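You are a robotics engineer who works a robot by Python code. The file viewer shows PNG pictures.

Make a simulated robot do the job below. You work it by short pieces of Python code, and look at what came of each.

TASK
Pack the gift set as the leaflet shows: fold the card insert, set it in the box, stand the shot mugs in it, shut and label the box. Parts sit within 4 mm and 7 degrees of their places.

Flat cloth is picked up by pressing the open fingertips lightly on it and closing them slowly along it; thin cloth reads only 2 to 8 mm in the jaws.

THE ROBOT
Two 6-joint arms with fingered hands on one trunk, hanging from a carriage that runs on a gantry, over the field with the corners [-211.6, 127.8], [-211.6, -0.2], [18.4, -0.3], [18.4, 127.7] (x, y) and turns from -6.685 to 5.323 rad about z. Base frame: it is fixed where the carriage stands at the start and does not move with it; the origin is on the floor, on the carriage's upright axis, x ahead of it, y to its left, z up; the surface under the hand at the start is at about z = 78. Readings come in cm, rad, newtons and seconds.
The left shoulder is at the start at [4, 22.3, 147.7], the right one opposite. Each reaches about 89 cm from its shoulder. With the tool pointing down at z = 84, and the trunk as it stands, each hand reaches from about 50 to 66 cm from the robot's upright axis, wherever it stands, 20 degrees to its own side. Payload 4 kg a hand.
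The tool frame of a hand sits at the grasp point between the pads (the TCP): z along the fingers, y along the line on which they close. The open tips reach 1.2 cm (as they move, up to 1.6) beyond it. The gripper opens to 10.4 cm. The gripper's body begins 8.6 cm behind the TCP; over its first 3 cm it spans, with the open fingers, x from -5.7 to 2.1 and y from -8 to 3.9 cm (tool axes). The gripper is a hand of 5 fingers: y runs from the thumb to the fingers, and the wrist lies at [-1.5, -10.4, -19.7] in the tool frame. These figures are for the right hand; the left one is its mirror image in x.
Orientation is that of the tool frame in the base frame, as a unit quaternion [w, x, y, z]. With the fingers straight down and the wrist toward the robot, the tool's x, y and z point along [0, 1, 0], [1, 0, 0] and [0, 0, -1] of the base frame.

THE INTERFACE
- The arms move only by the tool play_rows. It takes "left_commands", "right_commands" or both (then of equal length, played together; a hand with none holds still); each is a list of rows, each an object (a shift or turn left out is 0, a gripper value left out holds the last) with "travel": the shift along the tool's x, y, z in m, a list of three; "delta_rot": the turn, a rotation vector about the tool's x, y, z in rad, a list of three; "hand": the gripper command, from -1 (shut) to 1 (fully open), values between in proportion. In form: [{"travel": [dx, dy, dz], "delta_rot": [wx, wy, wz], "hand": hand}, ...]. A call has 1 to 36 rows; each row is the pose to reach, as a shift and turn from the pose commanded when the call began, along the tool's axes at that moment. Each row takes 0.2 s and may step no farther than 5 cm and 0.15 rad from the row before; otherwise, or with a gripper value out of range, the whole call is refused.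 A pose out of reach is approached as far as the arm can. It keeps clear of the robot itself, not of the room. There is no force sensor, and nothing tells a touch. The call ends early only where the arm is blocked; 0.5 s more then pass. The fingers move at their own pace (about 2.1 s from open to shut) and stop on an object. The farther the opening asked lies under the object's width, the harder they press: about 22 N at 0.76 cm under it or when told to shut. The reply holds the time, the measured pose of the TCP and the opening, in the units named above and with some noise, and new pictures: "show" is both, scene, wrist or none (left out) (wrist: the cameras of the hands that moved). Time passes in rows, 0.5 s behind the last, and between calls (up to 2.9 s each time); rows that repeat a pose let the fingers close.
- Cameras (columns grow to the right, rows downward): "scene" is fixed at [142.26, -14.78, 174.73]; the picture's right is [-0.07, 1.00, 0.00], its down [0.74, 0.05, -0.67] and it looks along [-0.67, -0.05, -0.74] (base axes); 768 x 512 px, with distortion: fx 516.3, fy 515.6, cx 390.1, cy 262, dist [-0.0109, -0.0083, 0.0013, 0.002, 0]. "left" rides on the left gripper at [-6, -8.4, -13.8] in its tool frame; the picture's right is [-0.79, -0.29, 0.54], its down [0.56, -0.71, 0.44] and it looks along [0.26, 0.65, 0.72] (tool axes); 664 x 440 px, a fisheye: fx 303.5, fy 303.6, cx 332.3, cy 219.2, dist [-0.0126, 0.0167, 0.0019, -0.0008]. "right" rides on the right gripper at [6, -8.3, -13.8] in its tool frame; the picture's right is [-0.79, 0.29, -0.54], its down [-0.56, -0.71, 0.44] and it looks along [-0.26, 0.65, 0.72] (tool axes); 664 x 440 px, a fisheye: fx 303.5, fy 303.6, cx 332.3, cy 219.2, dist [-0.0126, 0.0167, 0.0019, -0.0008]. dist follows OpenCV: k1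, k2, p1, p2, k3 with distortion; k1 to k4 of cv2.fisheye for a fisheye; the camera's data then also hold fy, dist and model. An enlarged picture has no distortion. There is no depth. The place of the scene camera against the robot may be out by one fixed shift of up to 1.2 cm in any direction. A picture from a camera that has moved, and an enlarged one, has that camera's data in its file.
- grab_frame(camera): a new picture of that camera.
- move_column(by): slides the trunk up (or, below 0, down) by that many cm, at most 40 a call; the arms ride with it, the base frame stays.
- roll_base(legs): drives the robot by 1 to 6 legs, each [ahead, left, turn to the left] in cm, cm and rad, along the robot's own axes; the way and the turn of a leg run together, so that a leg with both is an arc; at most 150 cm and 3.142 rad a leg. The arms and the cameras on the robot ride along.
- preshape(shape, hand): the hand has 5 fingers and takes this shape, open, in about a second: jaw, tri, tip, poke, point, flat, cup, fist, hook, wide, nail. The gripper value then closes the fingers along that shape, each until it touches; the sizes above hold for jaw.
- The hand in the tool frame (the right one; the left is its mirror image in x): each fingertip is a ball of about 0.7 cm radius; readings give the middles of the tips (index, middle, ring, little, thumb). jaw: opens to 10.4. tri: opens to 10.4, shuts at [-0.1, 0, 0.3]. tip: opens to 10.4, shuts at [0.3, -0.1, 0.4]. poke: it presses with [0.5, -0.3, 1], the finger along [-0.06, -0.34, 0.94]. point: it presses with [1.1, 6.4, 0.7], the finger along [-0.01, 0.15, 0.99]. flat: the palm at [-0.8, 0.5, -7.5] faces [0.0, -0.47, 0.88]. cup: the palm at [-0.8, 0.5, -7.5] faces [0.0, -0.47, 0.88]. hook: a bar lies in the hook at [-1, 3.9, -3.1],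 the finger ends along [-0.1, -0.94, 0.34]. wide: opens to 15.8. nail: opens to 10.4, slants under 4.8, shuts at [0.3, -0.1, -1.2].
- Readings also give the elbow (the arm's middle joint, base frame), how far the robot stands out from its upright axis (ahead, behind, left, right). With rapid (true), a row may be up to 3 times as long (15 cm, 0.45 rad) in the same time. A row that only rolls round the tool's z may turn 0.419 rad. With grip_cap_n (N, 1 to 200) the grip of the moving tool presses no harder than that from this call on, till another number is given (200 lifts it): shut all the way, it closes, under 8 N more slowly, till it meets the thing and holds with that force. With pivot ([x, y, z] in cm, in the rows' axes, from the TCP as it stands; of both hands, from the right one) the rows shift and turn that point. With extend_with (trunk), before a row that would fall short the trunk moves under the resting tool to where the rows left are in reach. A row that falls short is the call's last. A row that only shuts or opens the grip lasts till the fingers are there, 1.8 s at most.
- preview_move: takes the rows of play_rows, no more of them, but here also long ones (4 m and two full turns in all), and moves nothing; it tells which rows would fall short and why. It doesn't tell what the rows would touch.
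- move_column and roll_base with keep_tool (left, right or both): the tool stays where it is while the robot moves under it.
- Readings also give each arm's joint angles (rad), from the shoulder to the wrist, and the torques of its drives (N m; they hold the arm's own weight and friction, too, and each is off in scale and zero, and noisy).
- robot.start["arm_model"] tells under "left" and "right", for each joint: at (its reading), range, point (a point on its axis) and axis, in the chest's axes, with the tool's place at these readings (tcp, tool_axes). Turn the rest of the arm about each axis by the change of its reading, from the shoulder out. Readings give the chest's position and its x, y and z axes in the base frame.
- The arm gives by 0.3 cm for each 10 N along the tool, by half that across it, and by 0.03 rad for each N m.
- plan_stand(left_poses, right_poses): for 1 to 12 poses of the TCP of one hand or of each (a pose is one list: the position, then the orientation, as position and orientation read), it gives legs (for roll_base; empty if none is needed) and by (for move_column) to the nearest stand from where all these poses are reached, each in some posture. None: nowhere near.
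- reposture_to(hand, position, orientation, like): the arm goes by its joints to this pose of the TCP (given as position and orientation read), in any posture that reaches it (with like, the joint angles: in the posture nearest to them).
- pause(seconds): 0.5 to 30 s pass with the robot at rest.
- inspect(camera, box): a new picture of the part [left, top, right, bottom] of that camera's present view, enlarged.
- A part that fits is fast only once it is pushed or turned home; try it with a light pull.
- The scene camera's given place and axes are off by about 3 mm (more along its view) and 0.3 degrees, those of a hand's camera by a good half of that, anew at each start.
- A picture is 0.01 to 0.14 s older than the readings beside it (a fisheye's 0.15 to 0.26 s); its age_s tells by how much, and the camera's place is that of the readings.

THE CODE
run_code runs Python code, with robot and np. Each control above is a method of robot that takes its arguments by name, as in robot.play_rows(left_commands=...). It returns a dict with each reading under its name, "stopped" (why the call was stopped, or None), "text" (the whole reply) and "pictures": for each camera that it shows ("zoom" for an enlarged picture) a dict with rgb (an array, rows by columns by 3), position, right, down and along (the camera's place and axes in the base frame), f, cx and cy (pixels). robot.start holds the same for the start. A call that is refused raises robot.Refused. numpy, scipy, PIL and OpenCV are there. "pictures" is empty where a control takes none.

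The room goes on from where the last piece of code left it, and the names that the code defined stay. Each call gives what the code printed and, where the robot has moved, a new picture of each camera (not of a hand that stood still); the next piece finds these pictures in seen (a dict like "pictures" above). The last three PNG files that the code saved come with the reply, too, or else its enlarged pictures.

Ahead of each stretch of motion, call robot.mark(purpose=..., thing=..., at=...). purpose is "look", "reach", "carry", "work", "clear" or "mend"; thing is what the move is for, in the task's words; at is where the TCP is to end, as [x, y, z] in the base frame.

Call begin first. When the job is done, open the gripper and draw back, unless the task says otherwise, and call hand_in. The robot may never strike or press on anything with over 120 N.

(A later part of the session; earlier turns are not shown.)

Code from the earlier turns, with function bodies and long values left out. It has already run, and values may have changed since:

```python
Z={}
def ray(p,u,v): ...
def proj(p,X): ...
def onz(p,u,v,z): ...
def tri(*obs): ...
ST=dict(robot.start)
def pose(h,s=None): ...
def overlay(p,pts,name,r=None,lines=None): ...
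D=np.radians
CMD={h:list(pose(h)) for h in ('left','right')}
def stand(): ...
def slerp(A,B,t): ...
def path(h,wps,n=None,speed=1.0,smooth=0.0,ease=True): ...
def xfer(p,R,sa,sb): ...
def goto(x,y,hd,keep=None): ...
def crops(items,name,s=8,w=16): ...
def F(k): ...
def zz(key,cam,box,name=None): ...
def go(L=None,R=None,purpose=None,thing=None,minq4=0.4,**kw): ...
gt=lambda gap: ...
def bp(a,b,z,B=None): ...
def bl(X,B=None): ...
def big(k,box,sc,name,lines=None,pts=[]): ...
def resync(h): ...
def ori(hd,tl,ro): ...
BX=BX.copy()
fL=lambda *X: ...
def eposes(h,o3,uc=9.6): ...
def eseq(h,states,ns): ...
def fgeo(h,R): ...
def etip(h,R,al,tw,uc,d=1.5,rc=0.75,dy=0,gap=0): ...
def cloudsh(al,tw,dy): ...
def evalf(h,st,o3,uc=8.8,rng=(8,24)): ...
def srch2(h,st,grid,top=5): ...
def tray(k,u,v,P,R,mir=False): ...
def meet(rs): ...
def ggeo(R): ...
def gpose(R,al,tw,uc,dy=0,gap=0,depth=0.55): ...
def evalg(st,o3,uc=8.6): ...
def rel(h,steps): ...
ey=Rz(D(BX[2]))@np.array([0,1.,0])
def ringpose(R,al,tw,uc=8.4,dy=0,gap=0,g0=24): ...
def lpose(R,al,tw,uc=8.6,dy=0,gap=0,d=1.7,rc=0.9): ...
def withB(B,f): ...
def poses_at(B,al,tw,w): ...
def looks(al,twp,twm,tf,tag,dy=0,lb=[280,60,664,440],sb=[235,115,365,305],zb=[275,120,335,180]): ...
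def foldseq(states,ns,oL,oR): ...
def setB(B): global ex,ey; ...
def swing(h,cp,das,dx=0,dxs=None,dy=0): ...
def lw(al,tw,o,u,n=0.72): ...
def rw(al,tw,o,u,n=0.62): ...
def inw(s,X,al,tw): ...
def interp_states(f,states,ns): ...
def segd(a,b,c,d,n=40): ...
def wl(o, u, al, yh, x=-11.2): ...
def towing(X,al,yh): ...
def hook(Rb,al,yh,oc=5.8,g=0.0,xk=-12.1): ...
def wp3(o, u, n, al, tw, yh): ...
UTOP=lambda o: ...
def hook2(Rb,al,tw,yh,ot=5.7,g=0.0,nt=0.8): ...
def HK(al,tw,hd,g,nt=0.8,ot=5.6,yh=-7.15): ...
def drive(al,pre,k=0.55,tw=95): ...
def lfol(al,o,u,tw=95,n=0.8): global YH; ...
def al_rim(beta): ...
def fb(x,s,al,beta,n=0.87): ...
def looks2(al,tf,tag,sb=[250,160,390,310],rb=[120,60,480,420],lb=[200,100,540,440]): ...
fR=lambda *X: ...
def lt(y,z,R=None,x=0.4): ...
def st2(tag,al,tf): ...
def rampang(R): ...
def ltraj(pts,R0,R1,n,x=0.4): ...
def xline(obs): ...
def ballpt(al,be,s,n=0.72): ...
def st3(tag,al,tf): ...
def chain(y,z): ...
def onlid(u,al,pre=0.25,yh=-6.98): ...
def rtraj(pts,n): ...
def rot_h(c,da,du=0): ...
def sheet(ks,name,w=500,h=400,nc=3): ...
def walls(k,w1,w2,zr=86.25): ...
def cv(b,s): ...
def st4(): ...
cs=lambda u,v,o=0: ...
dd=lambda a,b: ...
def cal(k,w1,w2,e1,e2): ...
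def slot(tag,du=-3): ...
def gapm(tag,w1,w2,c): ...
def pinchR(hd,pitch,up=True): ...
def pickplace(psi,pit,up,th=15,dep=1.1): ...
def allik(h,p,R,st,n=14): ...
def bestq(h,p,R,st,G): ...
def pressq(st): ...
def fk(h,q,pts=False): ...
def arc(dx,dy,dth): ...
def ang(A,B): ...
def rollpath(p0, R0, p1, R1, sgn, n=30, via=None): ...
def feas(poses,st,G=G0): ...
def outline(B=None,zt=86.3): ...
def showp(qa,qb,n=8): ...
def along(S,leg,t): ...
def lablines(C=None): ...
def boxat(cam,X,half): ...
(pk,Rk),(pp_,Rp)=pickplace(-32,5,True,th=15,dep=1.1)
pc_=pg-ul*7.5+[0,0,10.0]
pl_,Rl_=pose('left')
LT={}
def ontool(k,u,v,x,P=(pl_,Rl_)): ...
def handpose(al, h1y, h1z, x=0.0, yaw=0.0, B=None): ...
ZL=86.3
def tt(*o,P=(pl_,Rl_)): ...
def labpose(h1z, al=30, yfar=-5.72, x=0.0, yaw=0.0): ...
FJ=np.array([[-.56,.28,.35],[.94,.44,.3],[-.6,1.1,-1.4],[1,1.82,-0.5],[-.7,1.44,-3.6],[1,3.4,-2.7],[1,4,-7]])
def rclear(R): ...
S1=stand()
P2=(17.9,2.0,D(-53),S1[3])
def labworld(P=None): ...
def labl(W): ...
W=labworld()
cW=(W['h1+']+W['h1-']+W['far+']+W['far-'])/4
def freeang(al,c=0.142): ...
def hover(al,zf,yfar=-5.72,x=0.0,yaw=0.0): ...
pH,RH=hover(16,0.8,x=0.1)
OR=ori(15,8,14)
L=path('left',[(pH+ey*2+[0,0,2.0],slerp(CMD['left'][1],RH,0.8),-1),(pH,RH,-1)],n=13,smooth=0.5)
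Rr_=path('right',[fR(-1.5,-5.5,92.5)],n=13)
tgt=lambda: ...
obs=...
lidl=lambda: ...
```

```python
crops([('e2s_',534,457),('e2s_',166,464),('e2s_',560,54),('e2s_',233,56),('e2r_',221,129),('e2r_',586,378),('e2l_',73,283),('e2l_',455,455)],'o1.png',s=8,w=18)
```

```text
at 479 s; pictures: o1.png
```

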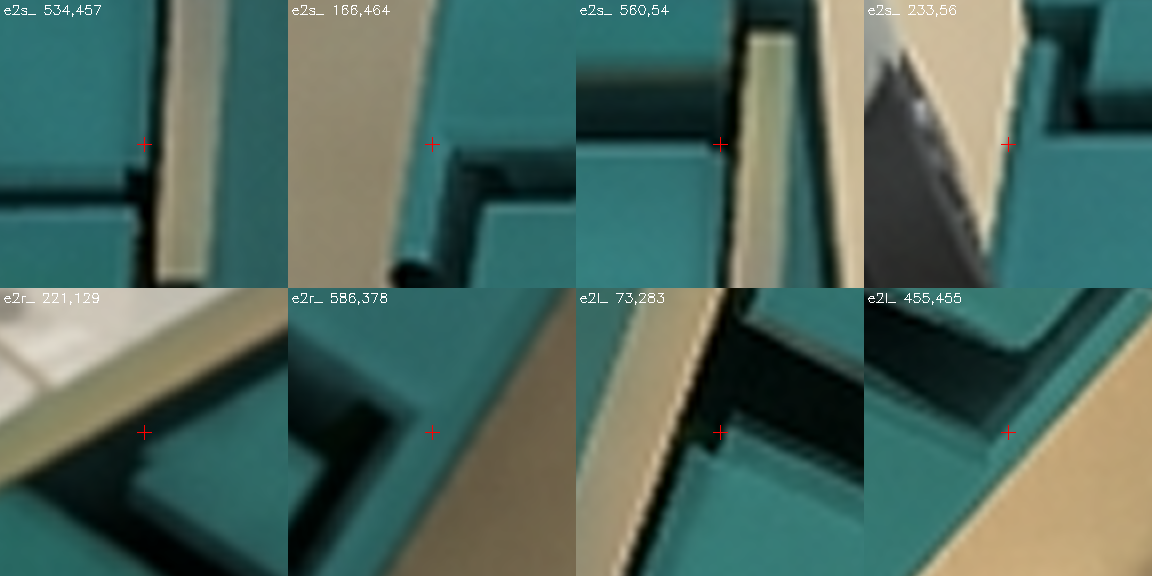

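```python
lo={'+f':[('e2s_',532,458.4),('e2l_',72.8,285.5)],'+b':[('e2s_',168.3,464.5),('e2l_',452.3,458.7)],'-f':[('e2s_',558.5,53.8),('e2r_',222,132.5)],'-b':[('e2s_',238.5,55.3),('e2r_',583.6,375.6)]}
for k,o in lo.items():
    X,e=tri(*[(F(a),u,v) for a,u,v in o]);print(k,bl(X).round(2),e,' scene on z86.3',bl(onz(F(o[0][0]),*o[0][1:],86.3)).round(2))
print('far+',bl(onz(F('e1s_'),161,311,87.4)).round(2),'far-',bl(onz(F('e1s_'),185,147,87.4)).round(2))
```

```text
+f [11.43  6.47 86.36] [0.17, 0.17]  scene on z86.3 [11.4   6.63 86.3 ]
+b [11.39 -6.86 86.49] [0.15, 0.15]  scene on z86.3 [11.38 -6.8  86.3 ]
-f [-10.93   6.62  86.33] [0.03, 0.03]  scene on z86.3 [-10.99   6.64  86.3 ]
-b [-11.04  -6.78  86.44] [0.08, 0.08]  scene on z86.3 [-11.2   -6.74  86.3 ]
far+ [ 4.13 -5.7  87.4 ] far- [-3.43 -5.79 87.4 ]
at 479 s; pictures: none, as the robot has not moved
```

```python
XL,YF,YAW=-0.08,-5.8,-0.5
L=[hover(16,z,YF,XL,YAW)+(-1,) for z in(0.65,0.3,0.0)]
b,g=freeang(16);h0=3.79*(np.sin(b)+np.sin(g))
for t in (0.08,0.22,0.38,0.55,0.72,0.88,1.0):
    (p,R),bg=labpose(h0*(1-t)+1.8*t,al=16+12*t,yfar=YF,x=XL,yaw=YAW);L.append((p,R,-1));print(bl(p).round(2),bg.round(1))
Rr_=path('right',[fR(0.2,-4.3,89.0)],n=len(L))
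r=go(L,Rr_,purpose='carry',thing='label')
print(ST['left_fingertips'])
def look3(tag,sb=[270,205,350,275]):
    zz(tag+'s','scene',sb);zz(tag+'r','right',boxat('right',bp(0,0,87),110));zz(tag+'l','left',boxat('left',bp(0,-1,86.5),130))
    for i,k in enumerate('srl'): overlay(F(tag+k),[],'o%d.png'%(i+1),lines=tgt())
tgt=lambda: [[bp(a*3.8+0.19,b*5.69-0.05,86.42) for a,b in((1,1),(1,-1),(-1,-1),(-1,1),(1,1))]]
look3('L1')
```

```text
[ 0.1   3.35 90.82] [29.1 31.2]
[ 0.1   3.5  90.59] [27.3 27.7]
[ 0.1   3.64 90.33] [25.4 23.8]
[ 0.1   3.77 90.05] [23.3 19.7]
[ 0.1   3.86 89.77] [21.4 15.7]
[ 0.1   3.93 89.5 ] [19.6 12.1]
[ 0.1   3.97 89.3 ] [18.2  9.3]
left pos [ 56.65 -36.48  89.21] err [ 0.22  0.09 -0.09] rot err [-0.004  0.    -0.001] gap 0.0 
   q [0.393, 0.068, 0.0, 1.285, -2.585, 1.658, -1.009] tau [15.42, 0.28, -0.45, 6.56, 1.29, -0.06, -0.04] elb [49.9, 0.9, 104.02]
right pos [ 51.72 -47.44  87.93] err [ 0.13 -0.06  0.09] rot err [0.003 0.004 0.001] gap 9.61 
   q [0.764, -0.161, 0.0, 0.801, 0.686, -1.41, -1.079] tau [19.6, -3.11, 0.14, 7.8, 0.25, 0.07, 0.15] elb [22.62, -31.34, 112.36]
[[-0.56, 0.28, 0.35], [0.99, 0.3, 0.34], [2.64, -0.5, -6.59], [4.29, -0.78, -7.16], [0.0, -0.65, 0.22]]
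at 482 s; pictures: scene, right, left, o1.png, o2.png, o3.png
```

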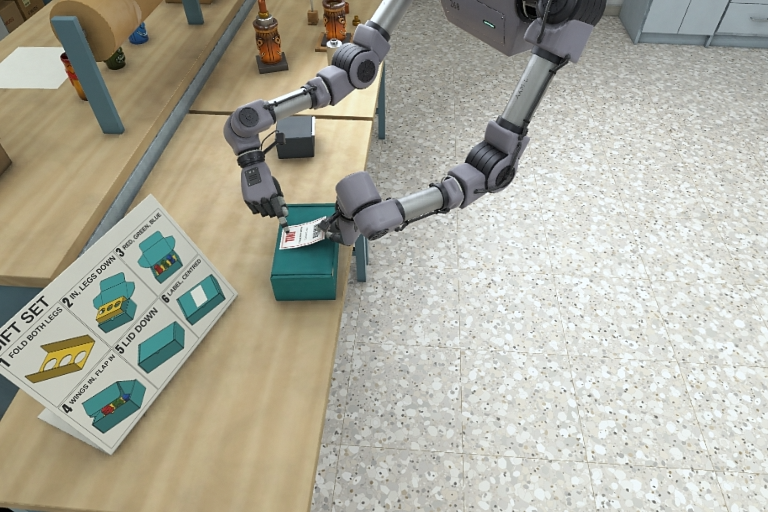

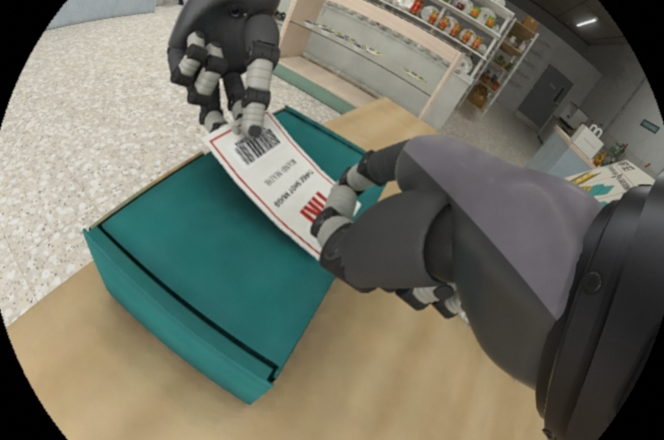

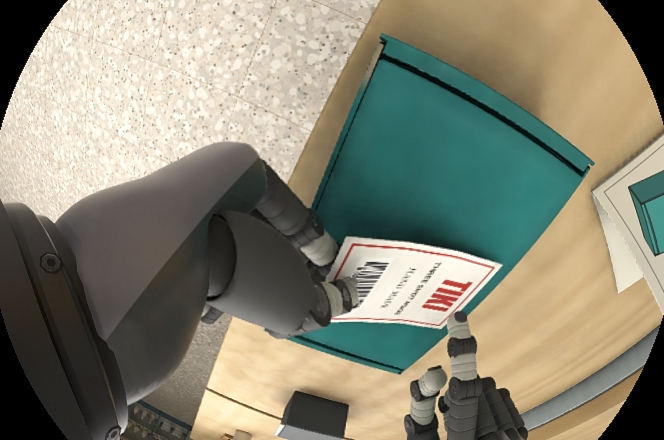

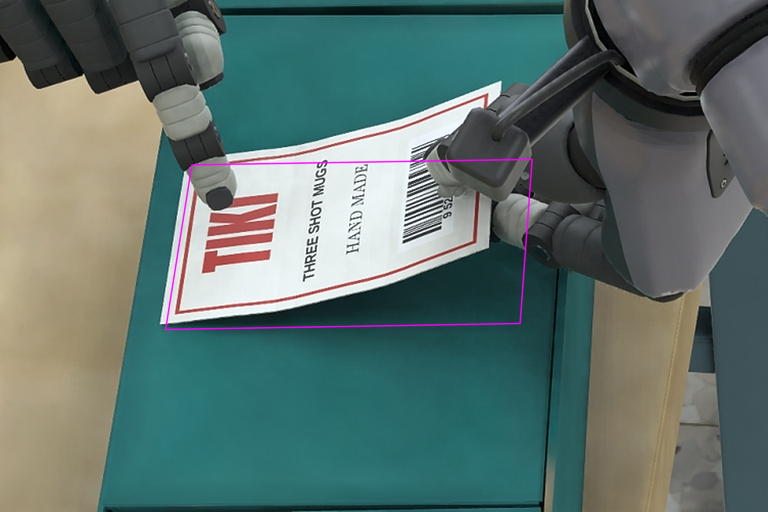

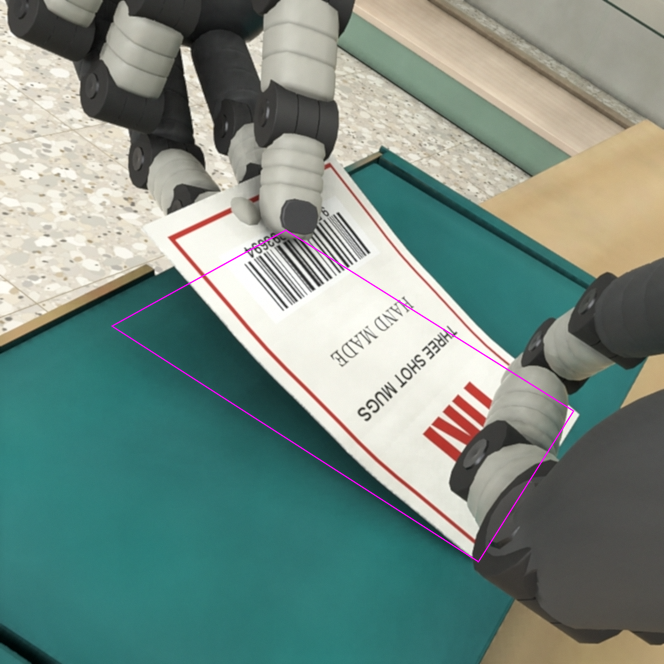

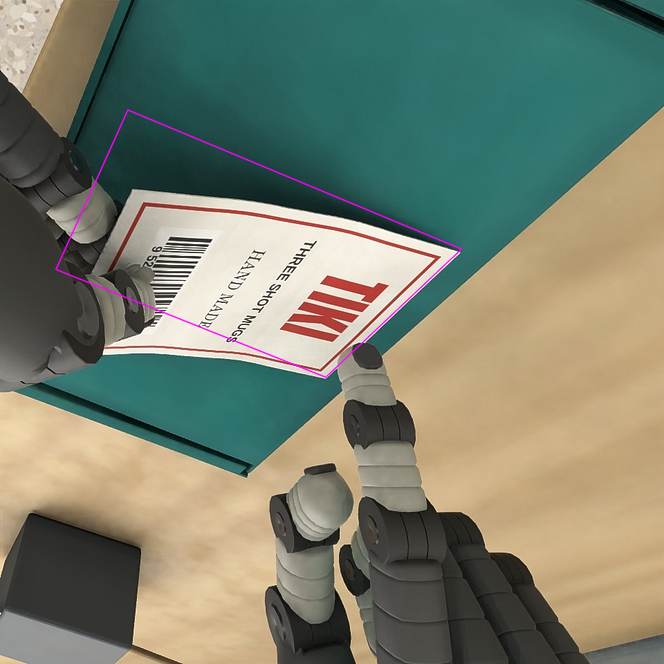

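```python
obs={'far+':[('L1s',160,324),('L1l',457,250),('L1r',580,413)],'far-':[('L1s',184,172),('L1l',329,378)],
'near+':[('L1s',489,247),('L1l',132,189)],'near-':[('L1s',501,81),('L1r',141,228)]}
for k,o in obs.items():
    X,e=tri(*[(F(a),u,v) for a,u,v in o]);print(k,bl(X).round(2),e,[bl(onz(F(a),u,v,86.5)).round(2)[:2] for a,u,v in o] if 'far' in k else '')
zz('L2s','scene',[262,198,352,282]);zz('L2l','left',[350,20,610,280]);zz('L2r','right',[70,190,300,420])
lidl=lambda: [[bp(x_,y_,86.4) for x_,y_ in((11.4,6.62),(11.4,-6.8),(-11.05,-6.8),(-11.05,6.62),(11.4,6.62))]]
for i,k in enumerate('srl'): overlay(F('L2'+k),[],'o%d.png'%(i+1),lines=lidl()+tgt())
```

```text
far+ [ 3.87 -5.87 86.47] [0.06, 0.18, 0.13] [array([ 3.84, -5.91]), array([ 3.94, -5.61]), array([ 3.97, -5.97])]
far- [-3.68 -6.03 86.17] [0.12, 0.12] [array([-3.16, -5.93]), array([-3.51, -5.83])]
near+ [ 3.48  4.87 89.4 ] [0.03, 0.03] 
near- [-3.66  4.92 89.94] [0.01, 0.01]
at 482 s; pictures: o1.png, o2.png, o3.png
```

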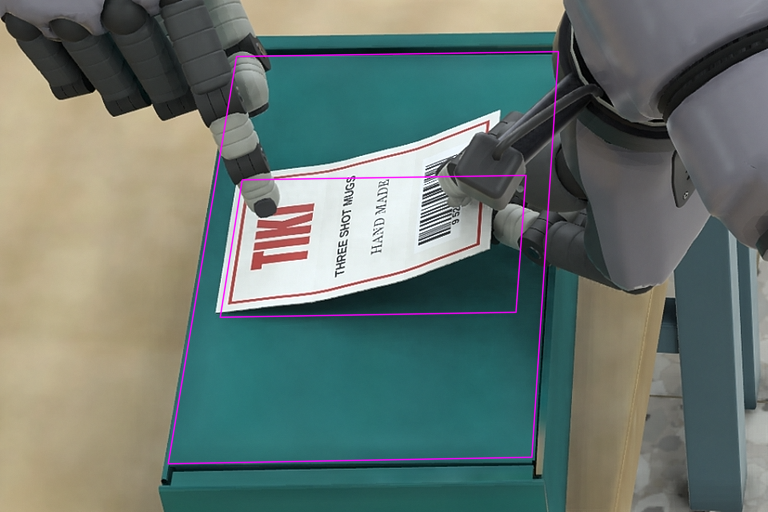

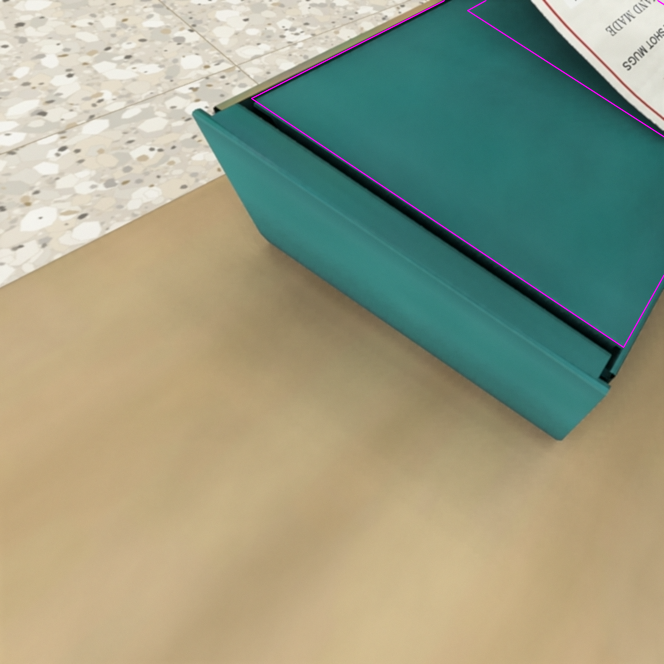

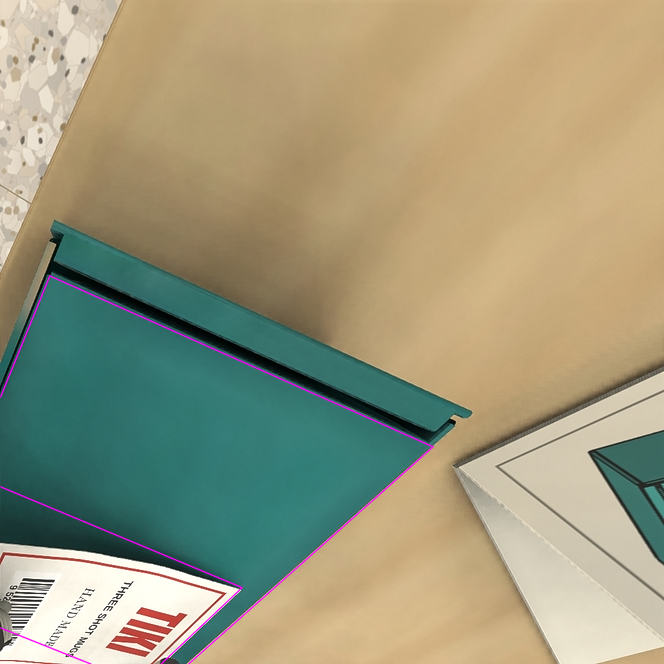

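```python
tauR0=np.array(ST['right_joint torques']);tauL0=np.array(ST['left_joint torques'])
r=go(None,[fR(0.1,-4.15,z) for z in(88.5,87.8,87.3,86.95,86.7)],purpose='work',thing='label')
st4();print(ST['left_fingertips'])
look3('L3')
```

```text
right pos [ 51.53 -47.29  85.65] err [ 0.05 -0.05  0.11] rot err [ 0.002 -0.     0.   ] gap 0.0 
   q [0.799, -0.154, 0.0, 0.667, 0.714, -1.335, -1.147] tau [18.42, -2.1, 0.15, 6.92, 0.05, 0.18, 0.04] elb [22.71, -32.3, 113.63]
[-0.56, 0.28, 0.35] [1.24, 6.44, -0.15] W [-0.24  0.3  -0.54] [-0.16 -0.68 -2.83]
L [ 0.64  3.64 88.71] R [ 0.22 -4.04 87.  ] Lerr [ 0.24  0.08 -0.06] Rerr [ 0.05 -0.05  0.11]
[[-0.56, 0.28, 0.35], [0.99, 0.3, 0.34], [2.64, -0.5, -6.59], [4.29, -0.78, -7.16], [0.0, -0.65, 0.22]]
at 483 s; pictures: scene, right, o1.png, o2.png, o3.png
```

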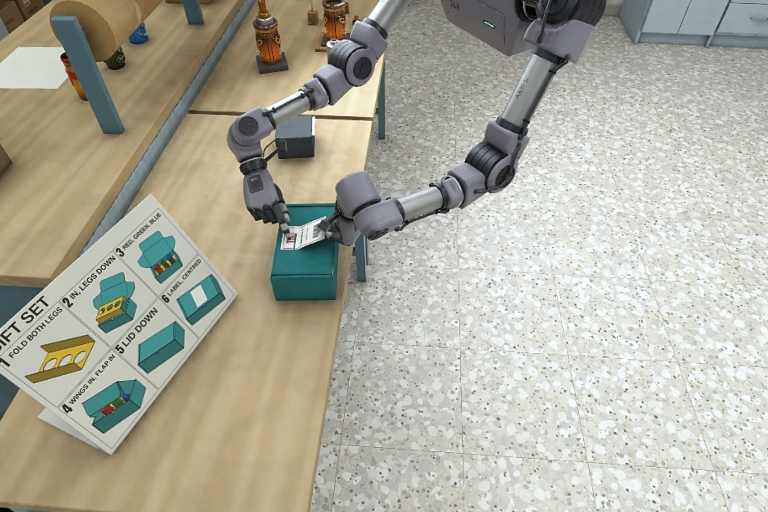

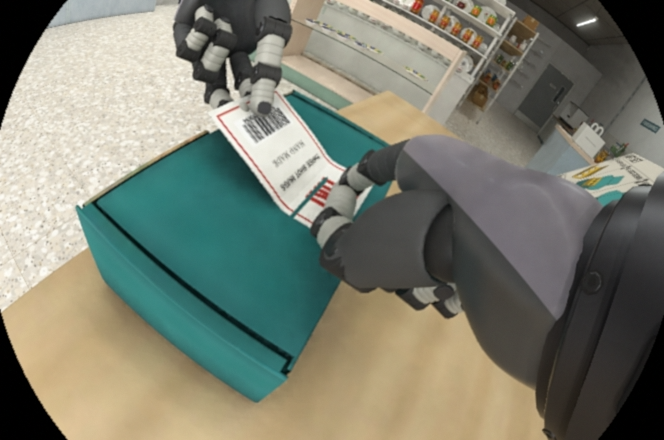

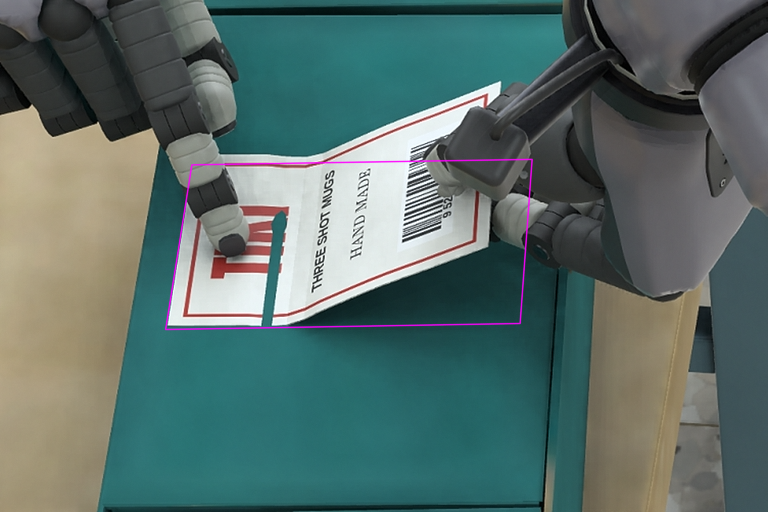

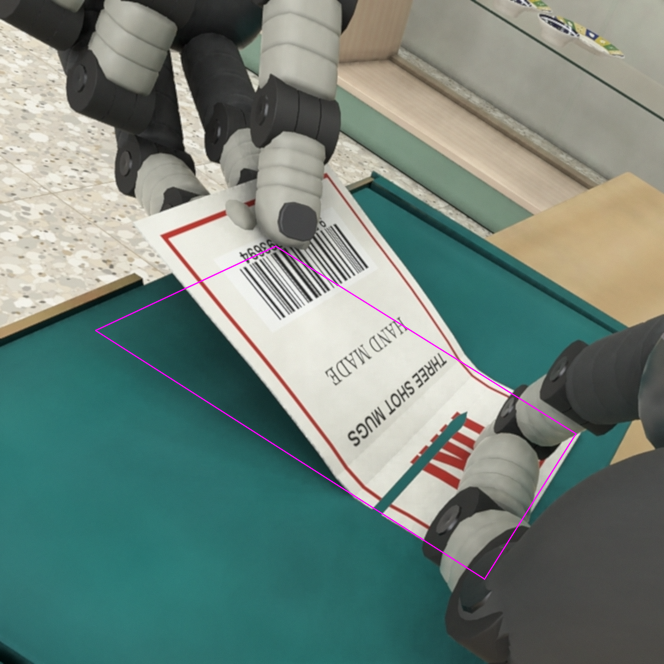

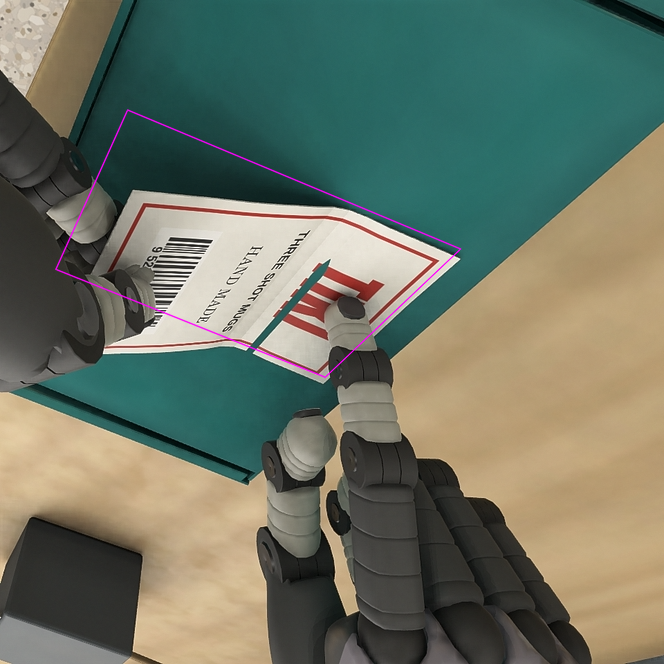

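```python
p0,R0=CMD['left'];g1=gt(1.3)
L=[(p0,R0,g1)]+path('left',[(p0+ey*3.5+[0,0,0.5],R0,g1),(p0+ey*9+[0,0,2.5],R0,g1)],n=8,smooth=0.4)
L=[(p,R,g1) for p,R,g in L]
r=go(L,None,purpose='clear',thing='label')
st4()
look3('L4')
```

```text
left pos [ 55.56 -27.55  91.72] err [-0.    0.07 -0.08] rot err [-0.002 -0.002 -0.   ] gap 1.47 
   q [0.185, 0.218, 0.0, 1.635, -2.419, 1.768, -0.911] tau [11.91, 2.12, -0.48, 5.84, 1.29, -0.15, -0.08] elb [49.82, 9.66, 102.53]
[-0.73, 1.43, 0.41] [1.14, 6.31, 0.07] W [ 0.18  2.33 -3.12] [-0.09 -1.58 -3.57]
L [ 0.59 13.1  90.14] R [ 0.21 -4.08 86.75] Lerr [-0.    0.07 -0.08] Rerr [ 0.14 -0.05  0.1 ]
at 487 s; pictures: scene, right, left, o1.png, o2.png, o3.png
```

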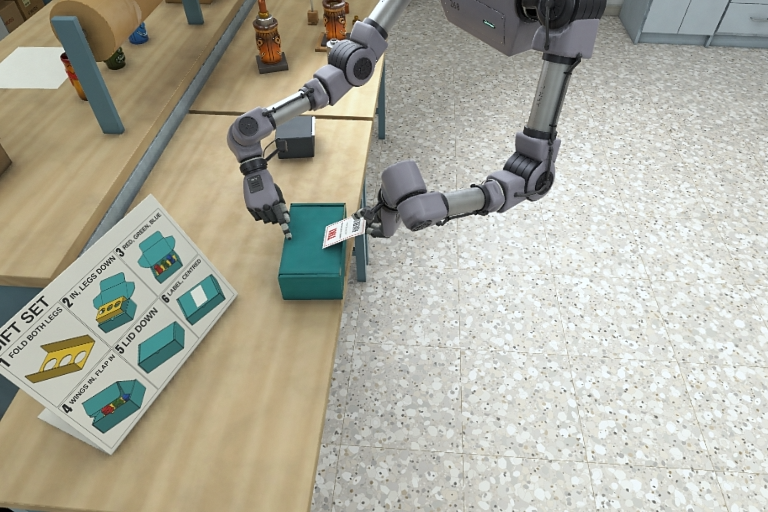

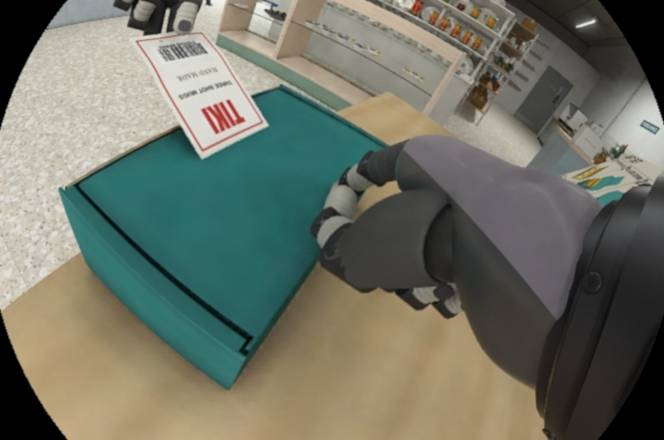

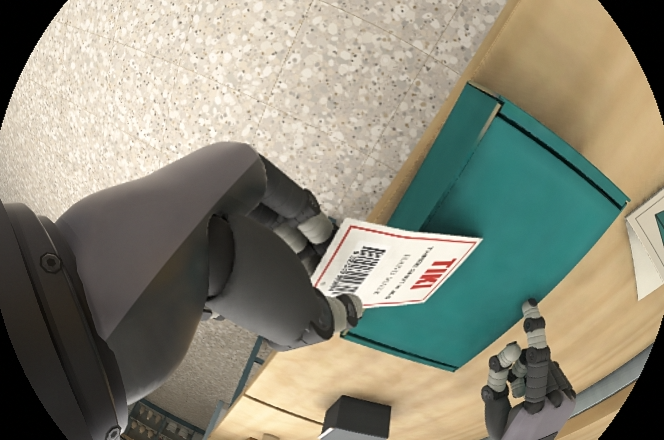

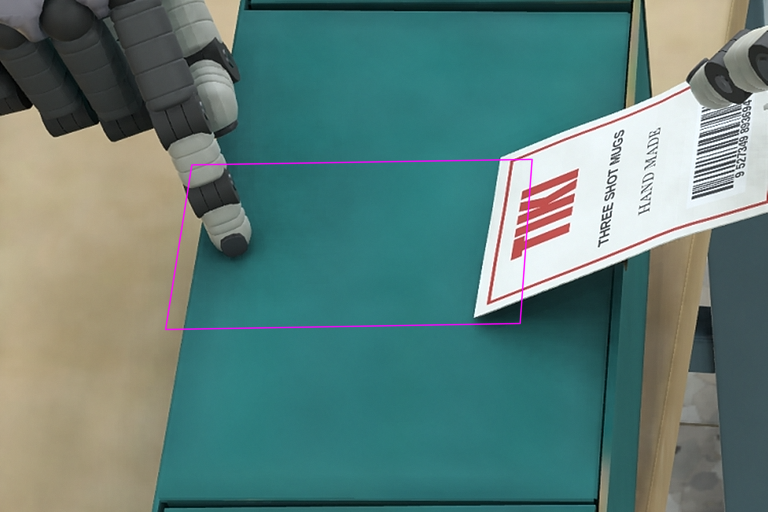

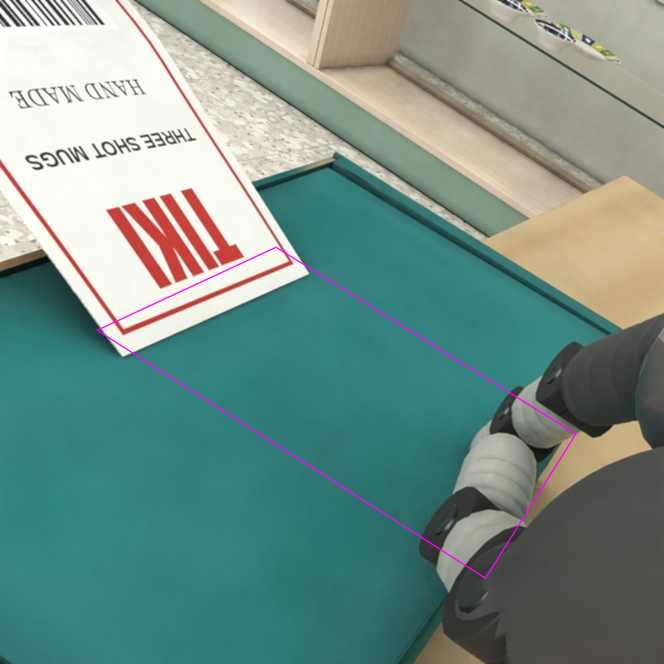

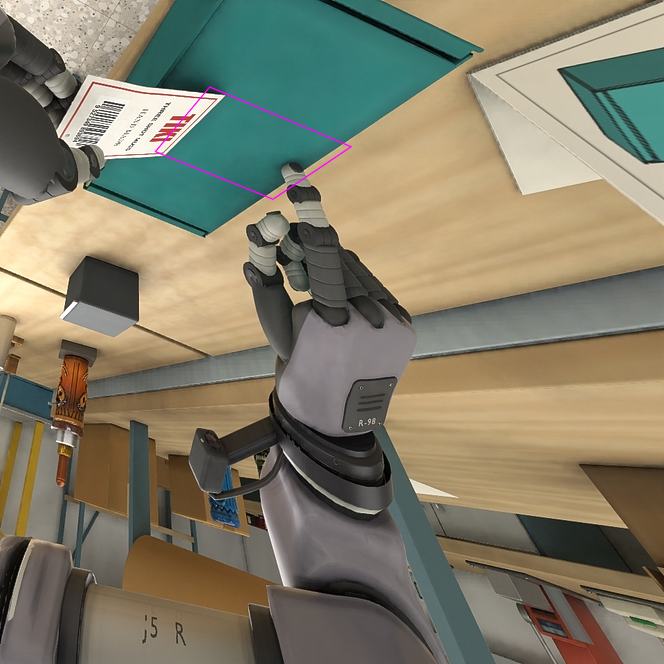

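```python
zz('L5l','left',[270,200,400,330],'o1.png');zz('L5r','right',[95,0,235,100],'o2.png');zz('L5s','scene',[335,200,400,255],'o3.png')
print(ST['left_fingertips'],ST['left_finger_gap'])
```

```text
[[-0.73, 1.43, 0.41], [1.05, 1.39, 0.42], [2.64, -0.68, -5.58], [4.24, -0.87, -6.24], [0.04, -1.5, 0.31]] 1.47
at 487 s; pictures: o1.png, o2.png, o3.png
```

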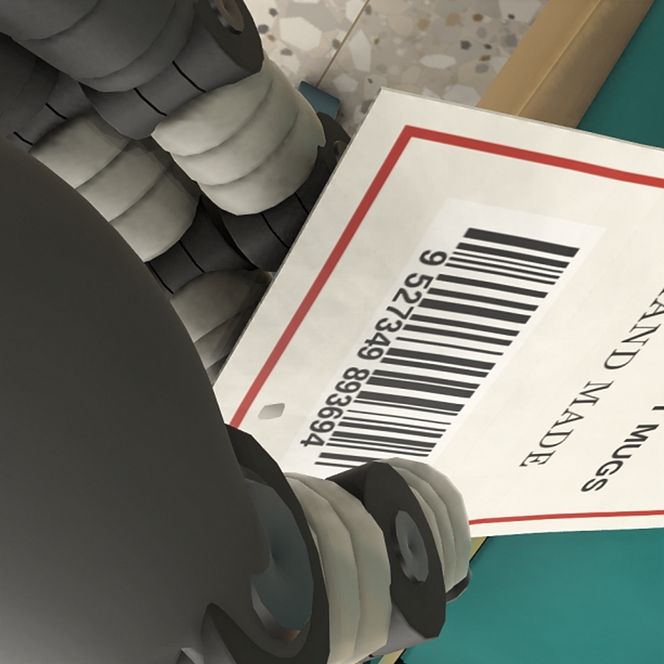

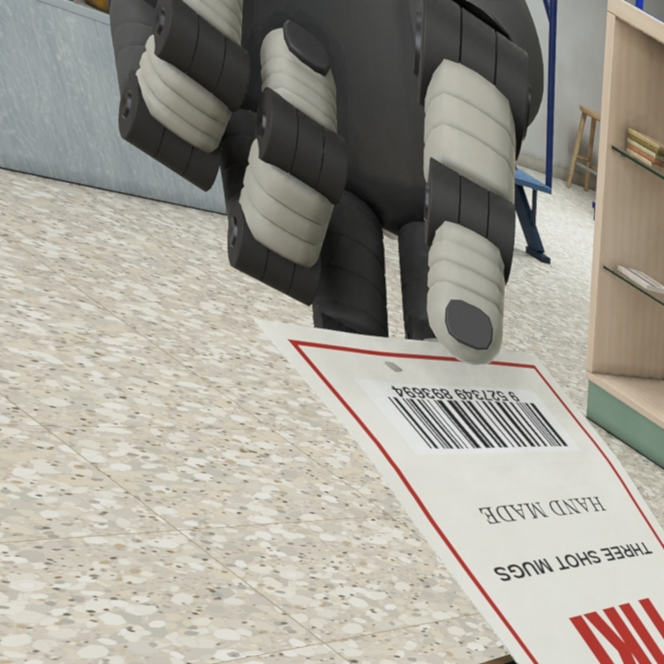

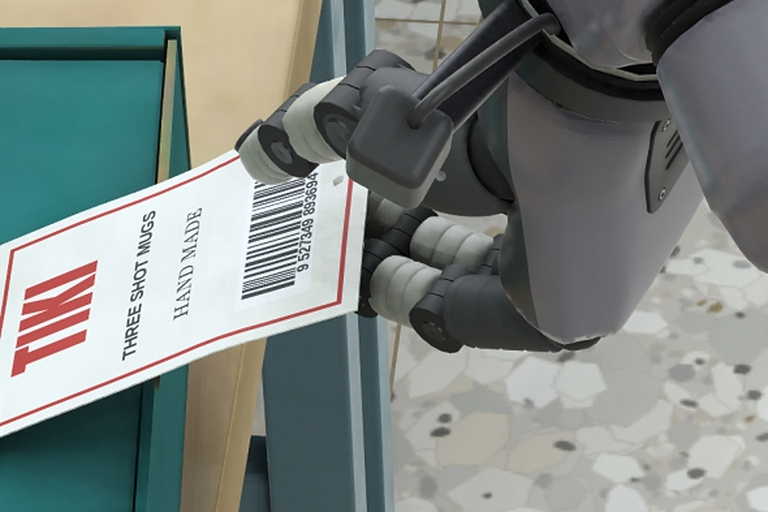

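```python
print(r['time']);print(r['text'][:1200])
for k in ('L3s','L4s','L5s'): print(k,{a:b for a,b in Z[k].items() if a in('age_s','time')})
obs={'far+':[('L4s',474,318),('L4r',308,272),('L4l',224,95)],'far-':[('L4s',501,156),('L4r',123,357),('L4l',165,154)],
'near+':[('L5s',358,311),('L5l',381,87),('L5r',527,352)]}
for k,o in obs.items():
    X,e=tri(*[(F(a),u,v) for a,u,v in o]);print(k,bl(X).round(2),e)
zz('L6s','scene',[262,198,372,308]);overlay(F('L6s'),[],'o1.png',lines=outline([BX[0]-0.2,BX[1]+1.8,BX[2]]))
```

```text
486.5
time: 486.5
left_position: [55.56, -27.55, 91.72]
left_orientation: [-0.208, 0.131, 0.843, -0.478]
left_finger_gap: 1.47
left_shape: tri
left_fingertips: [[-0.73, 1.43, 0.41], [1.05, 1.39, 0.42], [2.64, -0.68, -5.58], [4.24, -0.87, -6.24], [0.04, -1.5, 0.31]]
left_joint angles: [0.185, 0.218, 0.0, 1.635, -2.419, 1.768, -0.911]
left_joint torques: [11.91, 2.12, -0.48, 5.84, 1.29, -0.15, -0.08]
left_elbow: [49.82, 9.66, 102.53]
right_position: [51.62, -47.29, 85.64]
right_orientation: [-0.054, 0.594, 0.792, 0.131]
right_finger_gap: 9.59
right_shape: point
right_fingertips: [[1.14, 6.31, 0.07], [-0.97, -0.76, -5.71], [-2.62, -0.96, -6.17], [-4.3, -1.07, -6.74], [1.83, 3.15, -2.7]]
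right_joint angles: [0.798, -0.154, 0.0, 0.668, 0.717, -1.335, -1.15]
right_joint torques: [18.78, -1.69, 0.08, 6.54, -0.37, 0.31, 0.07]
right_elbow: [22.65, -32.35, 113.07]
left joints allow a turn about the tool's z of: [1.571, -4.189]
trunk travel left (down, up): [-52.2, 27.8]
robot x, y, heading: [18.13, 2.03, -0.926]
stands out: [67.8, 9.4, 35.3, 28.6]
chest position: [18.05, 2.19, 134.9]
chest axes: [[0.6006, -0.7996, 0.0001], [0.7996, 0.6006, 0.0001], [-0.0001, 0.0, 1.0]]
L3s {'age_s': 0.021}
L4s {'age_s': 0.035}
L5s {'age_s': 0.035}
far+ [ 3.77  4.24 86.38] [0.09, 0.02, 0.09]
far- [-3.76  4.64 86.29] [0.11, 0.05, 0.12]
near+ [ 4.27 14.33 91.6 ] [0.07, 0.14, 0.1]
at 487 s; pictures: o1.png
```

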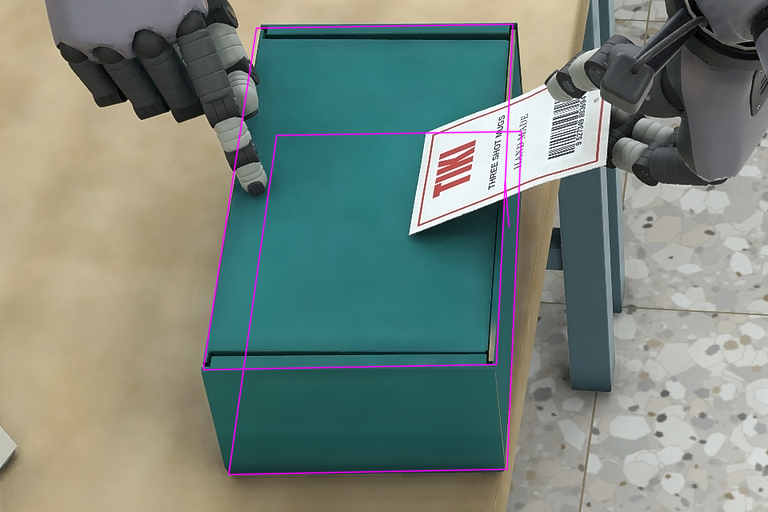

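```python
zz('L7s','scene',[315,205,375,255],'o1.png');zz('L7l','left',[300,205,500,325],'o2.png')
im=Z['L7s']['rgb'].astype(float)
A_=bp(3.77,4.24,86.38);B_=bp(4.27,14.33,91.6);c=F('L7s')
n_=np.cross(B_-A_,[0,0,1]);n_/=np.linalg.norm(n_)
ua,va=proj(c,A_);ub,vb=proj(c,B_);print(ua,va,ub,vb)
for t in np.linspace(0.03,0.97,16):
    u=int(ua+(ub-ua)*t);v0=int(va+(vb-va)*t);col=im[v0-30:v0+30,u].min(1)
    idx=np.where(col>190)[0];j=idx.max();v=v0-30+j+(col[j]-170)/(col[j]-col[j+1]+1e-6) if col[j+1]<170 else v0-30+j+1
    d=ray(c,u,v);X=c['position']+d*((A_-c['position'])@n_)/(d@n_);Xb=bl(X)
    print(round(t,2),Xb.round(2),'above chord',round(Xb[2]-(86.38+(Xb[1]-4.24)*5.22/10.09),2))
```

```text
155.60647607790213 446.9523056051179 586.3894889504845 294.0347948019589
0.03 [ 3.79  4.56 86.71] above chord 0.17
0.09 [ 3.82  5.21 87.08] above chord 0.2
0.16 [ 3.85  5.86 87.44] above chord 0.22
0.22 [ 3.88  6.51 87.8 ] above chord 0.25
0.28 [ 3.91  7.15 88.18] above chord 0.29
0.34 [ 3.95  7.79 88.52] above chord 0.3
0.41 [ 3.98  8.43 88.86] above chord 0.32
0.47 [ 4.01  9.07 89.24] above chord 0.36
0.53 [ 4.04  9.7  89.61] above chord 0.4
0.59 [ 4.07 10.33 89.98] above chord 0.45
0.66 [ 4.1  10.96 90.31] above chord 0.46
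0.72 [ 4.13 11.58 90.59] above chord 0.41
0.78 [ 4.16 12.19 90.84] above chord 0.35
0.84 [ 4.19 12.81 91.12] above chord 0.31
0.91 [ 4.22 13.42 91.37] above chord 0.24
0.97 [ 4.26 14.03 91.66] above chord 0.21
at 487 s; pictures: o1.png, o2.png
```

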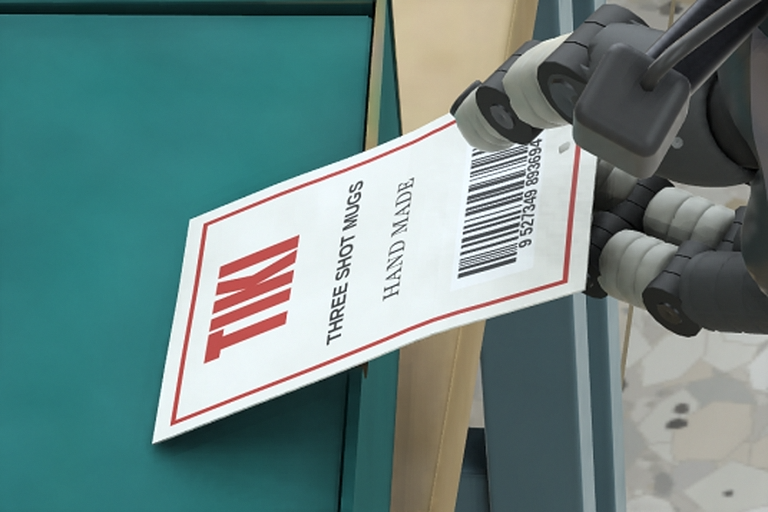

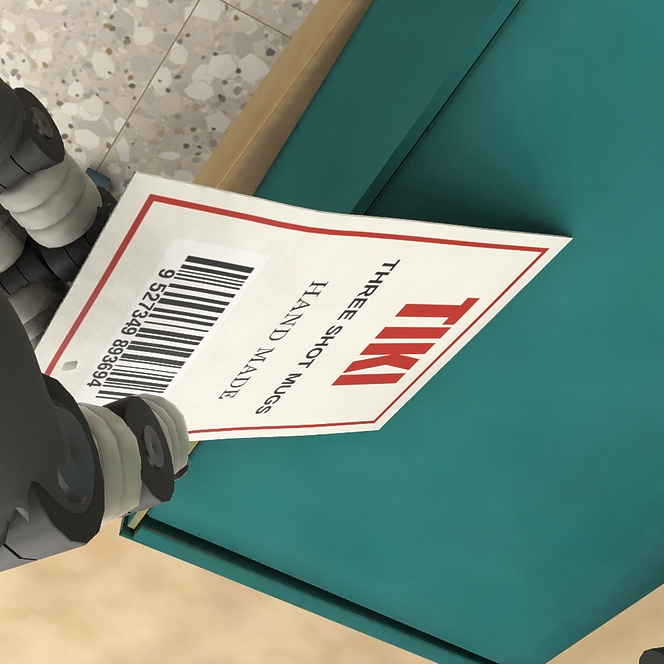

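```python
def toolray(k,u,v,P):
    c=F(k);return P[1].T@(c['position']-P[0]),P[1].T@ray(c,u,v)
def trit(obs):
    A=np.zeros((3,3));b=np.zeros(3);Ls=[]
    for k,u,v,P in obs:
        o,d=toolray(k,u,v,P);M=np.eye(3)-np.outer(d,d);A+=M;b+=M@o;Ls.append((M,o))
    X=np.linalg.solve(A,b);return X.round(2),[round(float(np.linalg.norm(M@(X-o))),2) for M,o in Ls]
PL3=(p0+[0.23,0.08,-0.07],R0);Pd5=(pl_,Rl_);Pe1=(pH+[0,0.06,-0.05],RH)
X,e=trit([('d5r',116,428,Pd5),('L3r',126,157,PL3),('e1r_',171,152,Pe1)]);print('mid PIP cap',X,e,bl(PL3[0]+PL3[1]@X).round(2))
X,e=trit([('d5r',116,428,Pd5),('e0r_',86,211,(np.array([60.22,-24.78,95.61]),xfer(pc_,Rk,S1,stand())[1]))]);print('mid PIP cap',X,e)
X,e=trit([('d5r',203,412,Pd5),('e0r_',147,201,(np.array([60.22,-24.78,95.61]),xfer(pc_,Rk,S1,stand())[1]))]);print('mid DIP cap',X,e,bl(PL3[0]+PL3[1]@X).round(2))
big('L3r',[60,100,400,330],3,'o1.png');big('L1r',[80,100,420,330],3,'o2.png');big('e0r_',[20,100,260,260],4,'o3.png')
```

```text
mid PIP cap [ 1.78  3.29 -3.01] [0.37, 0.17, 0.2] [ 0.73  8.69 88.18]
mid PIP cap [16.15 -7.86  7.75] [0.1, 0.1]
mid DIP cap [12.85 -6.24  6.73] [0.04, 0.04] [-14.5    2.6   94.45]
at 487 s; pictures: o1.png, o2.png, o3.png
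```

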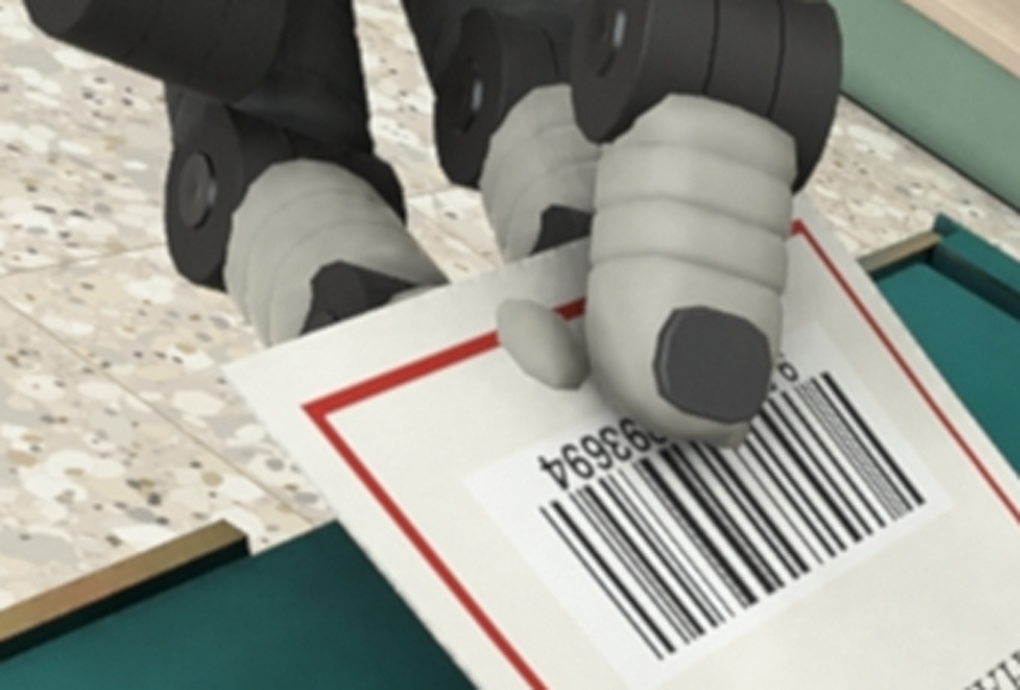

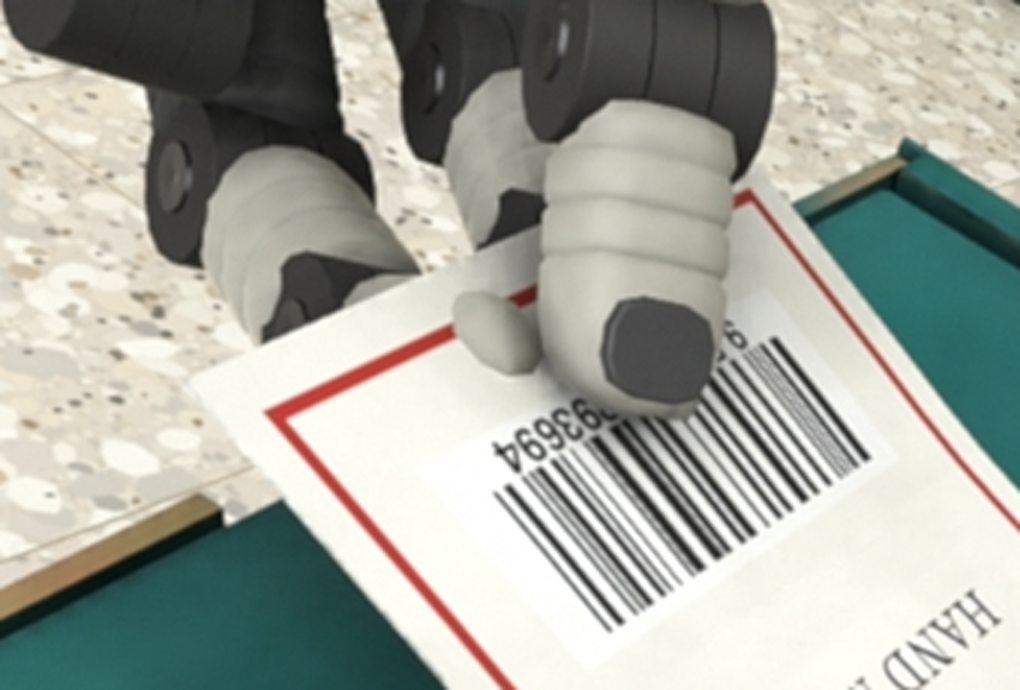

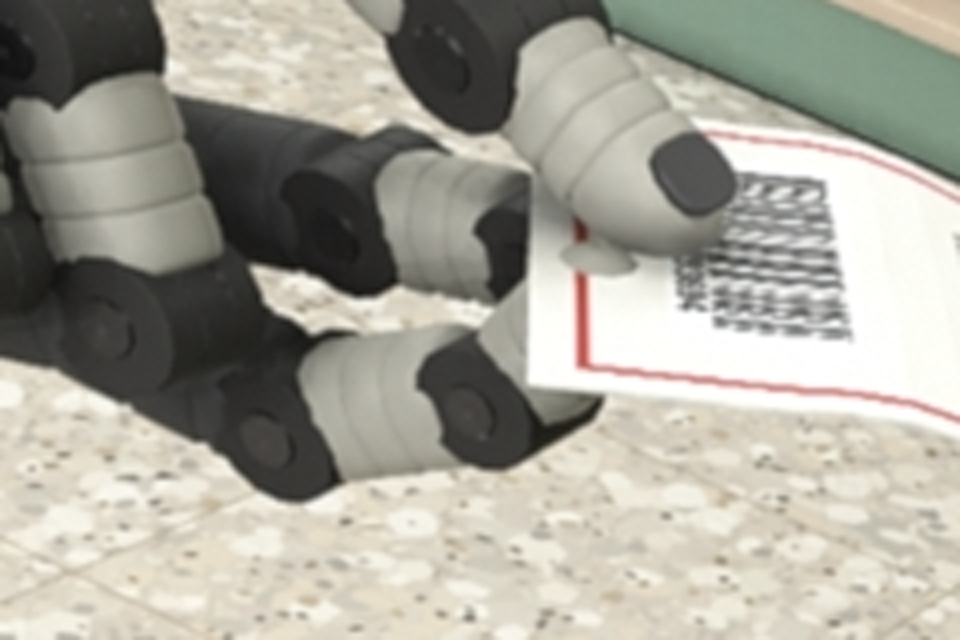

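```python
zz('L8s','scene',[269,198,359,282],'o2.png')
sh0=np.array([-0.2,1.75,0]);pr=[proj(F('L8s'),bp(x_,y_,86.3)+sh0) for x_,y_ in((11.4,6.63),(11.38,-6.8),(-10.99,6.64),(-11.2,-6.74))];print(np.round(pr,1))
crops([('L8s',round(u),round(v)) for u,v in pr],'o1.png',s=8,w=18)
```

```text
[[536.8 457. ]
 [173.5 463.1]
 [558.1  52.7]
 [238.   54.2]]
at 487 s; pictures: o2.png, o1.png
```

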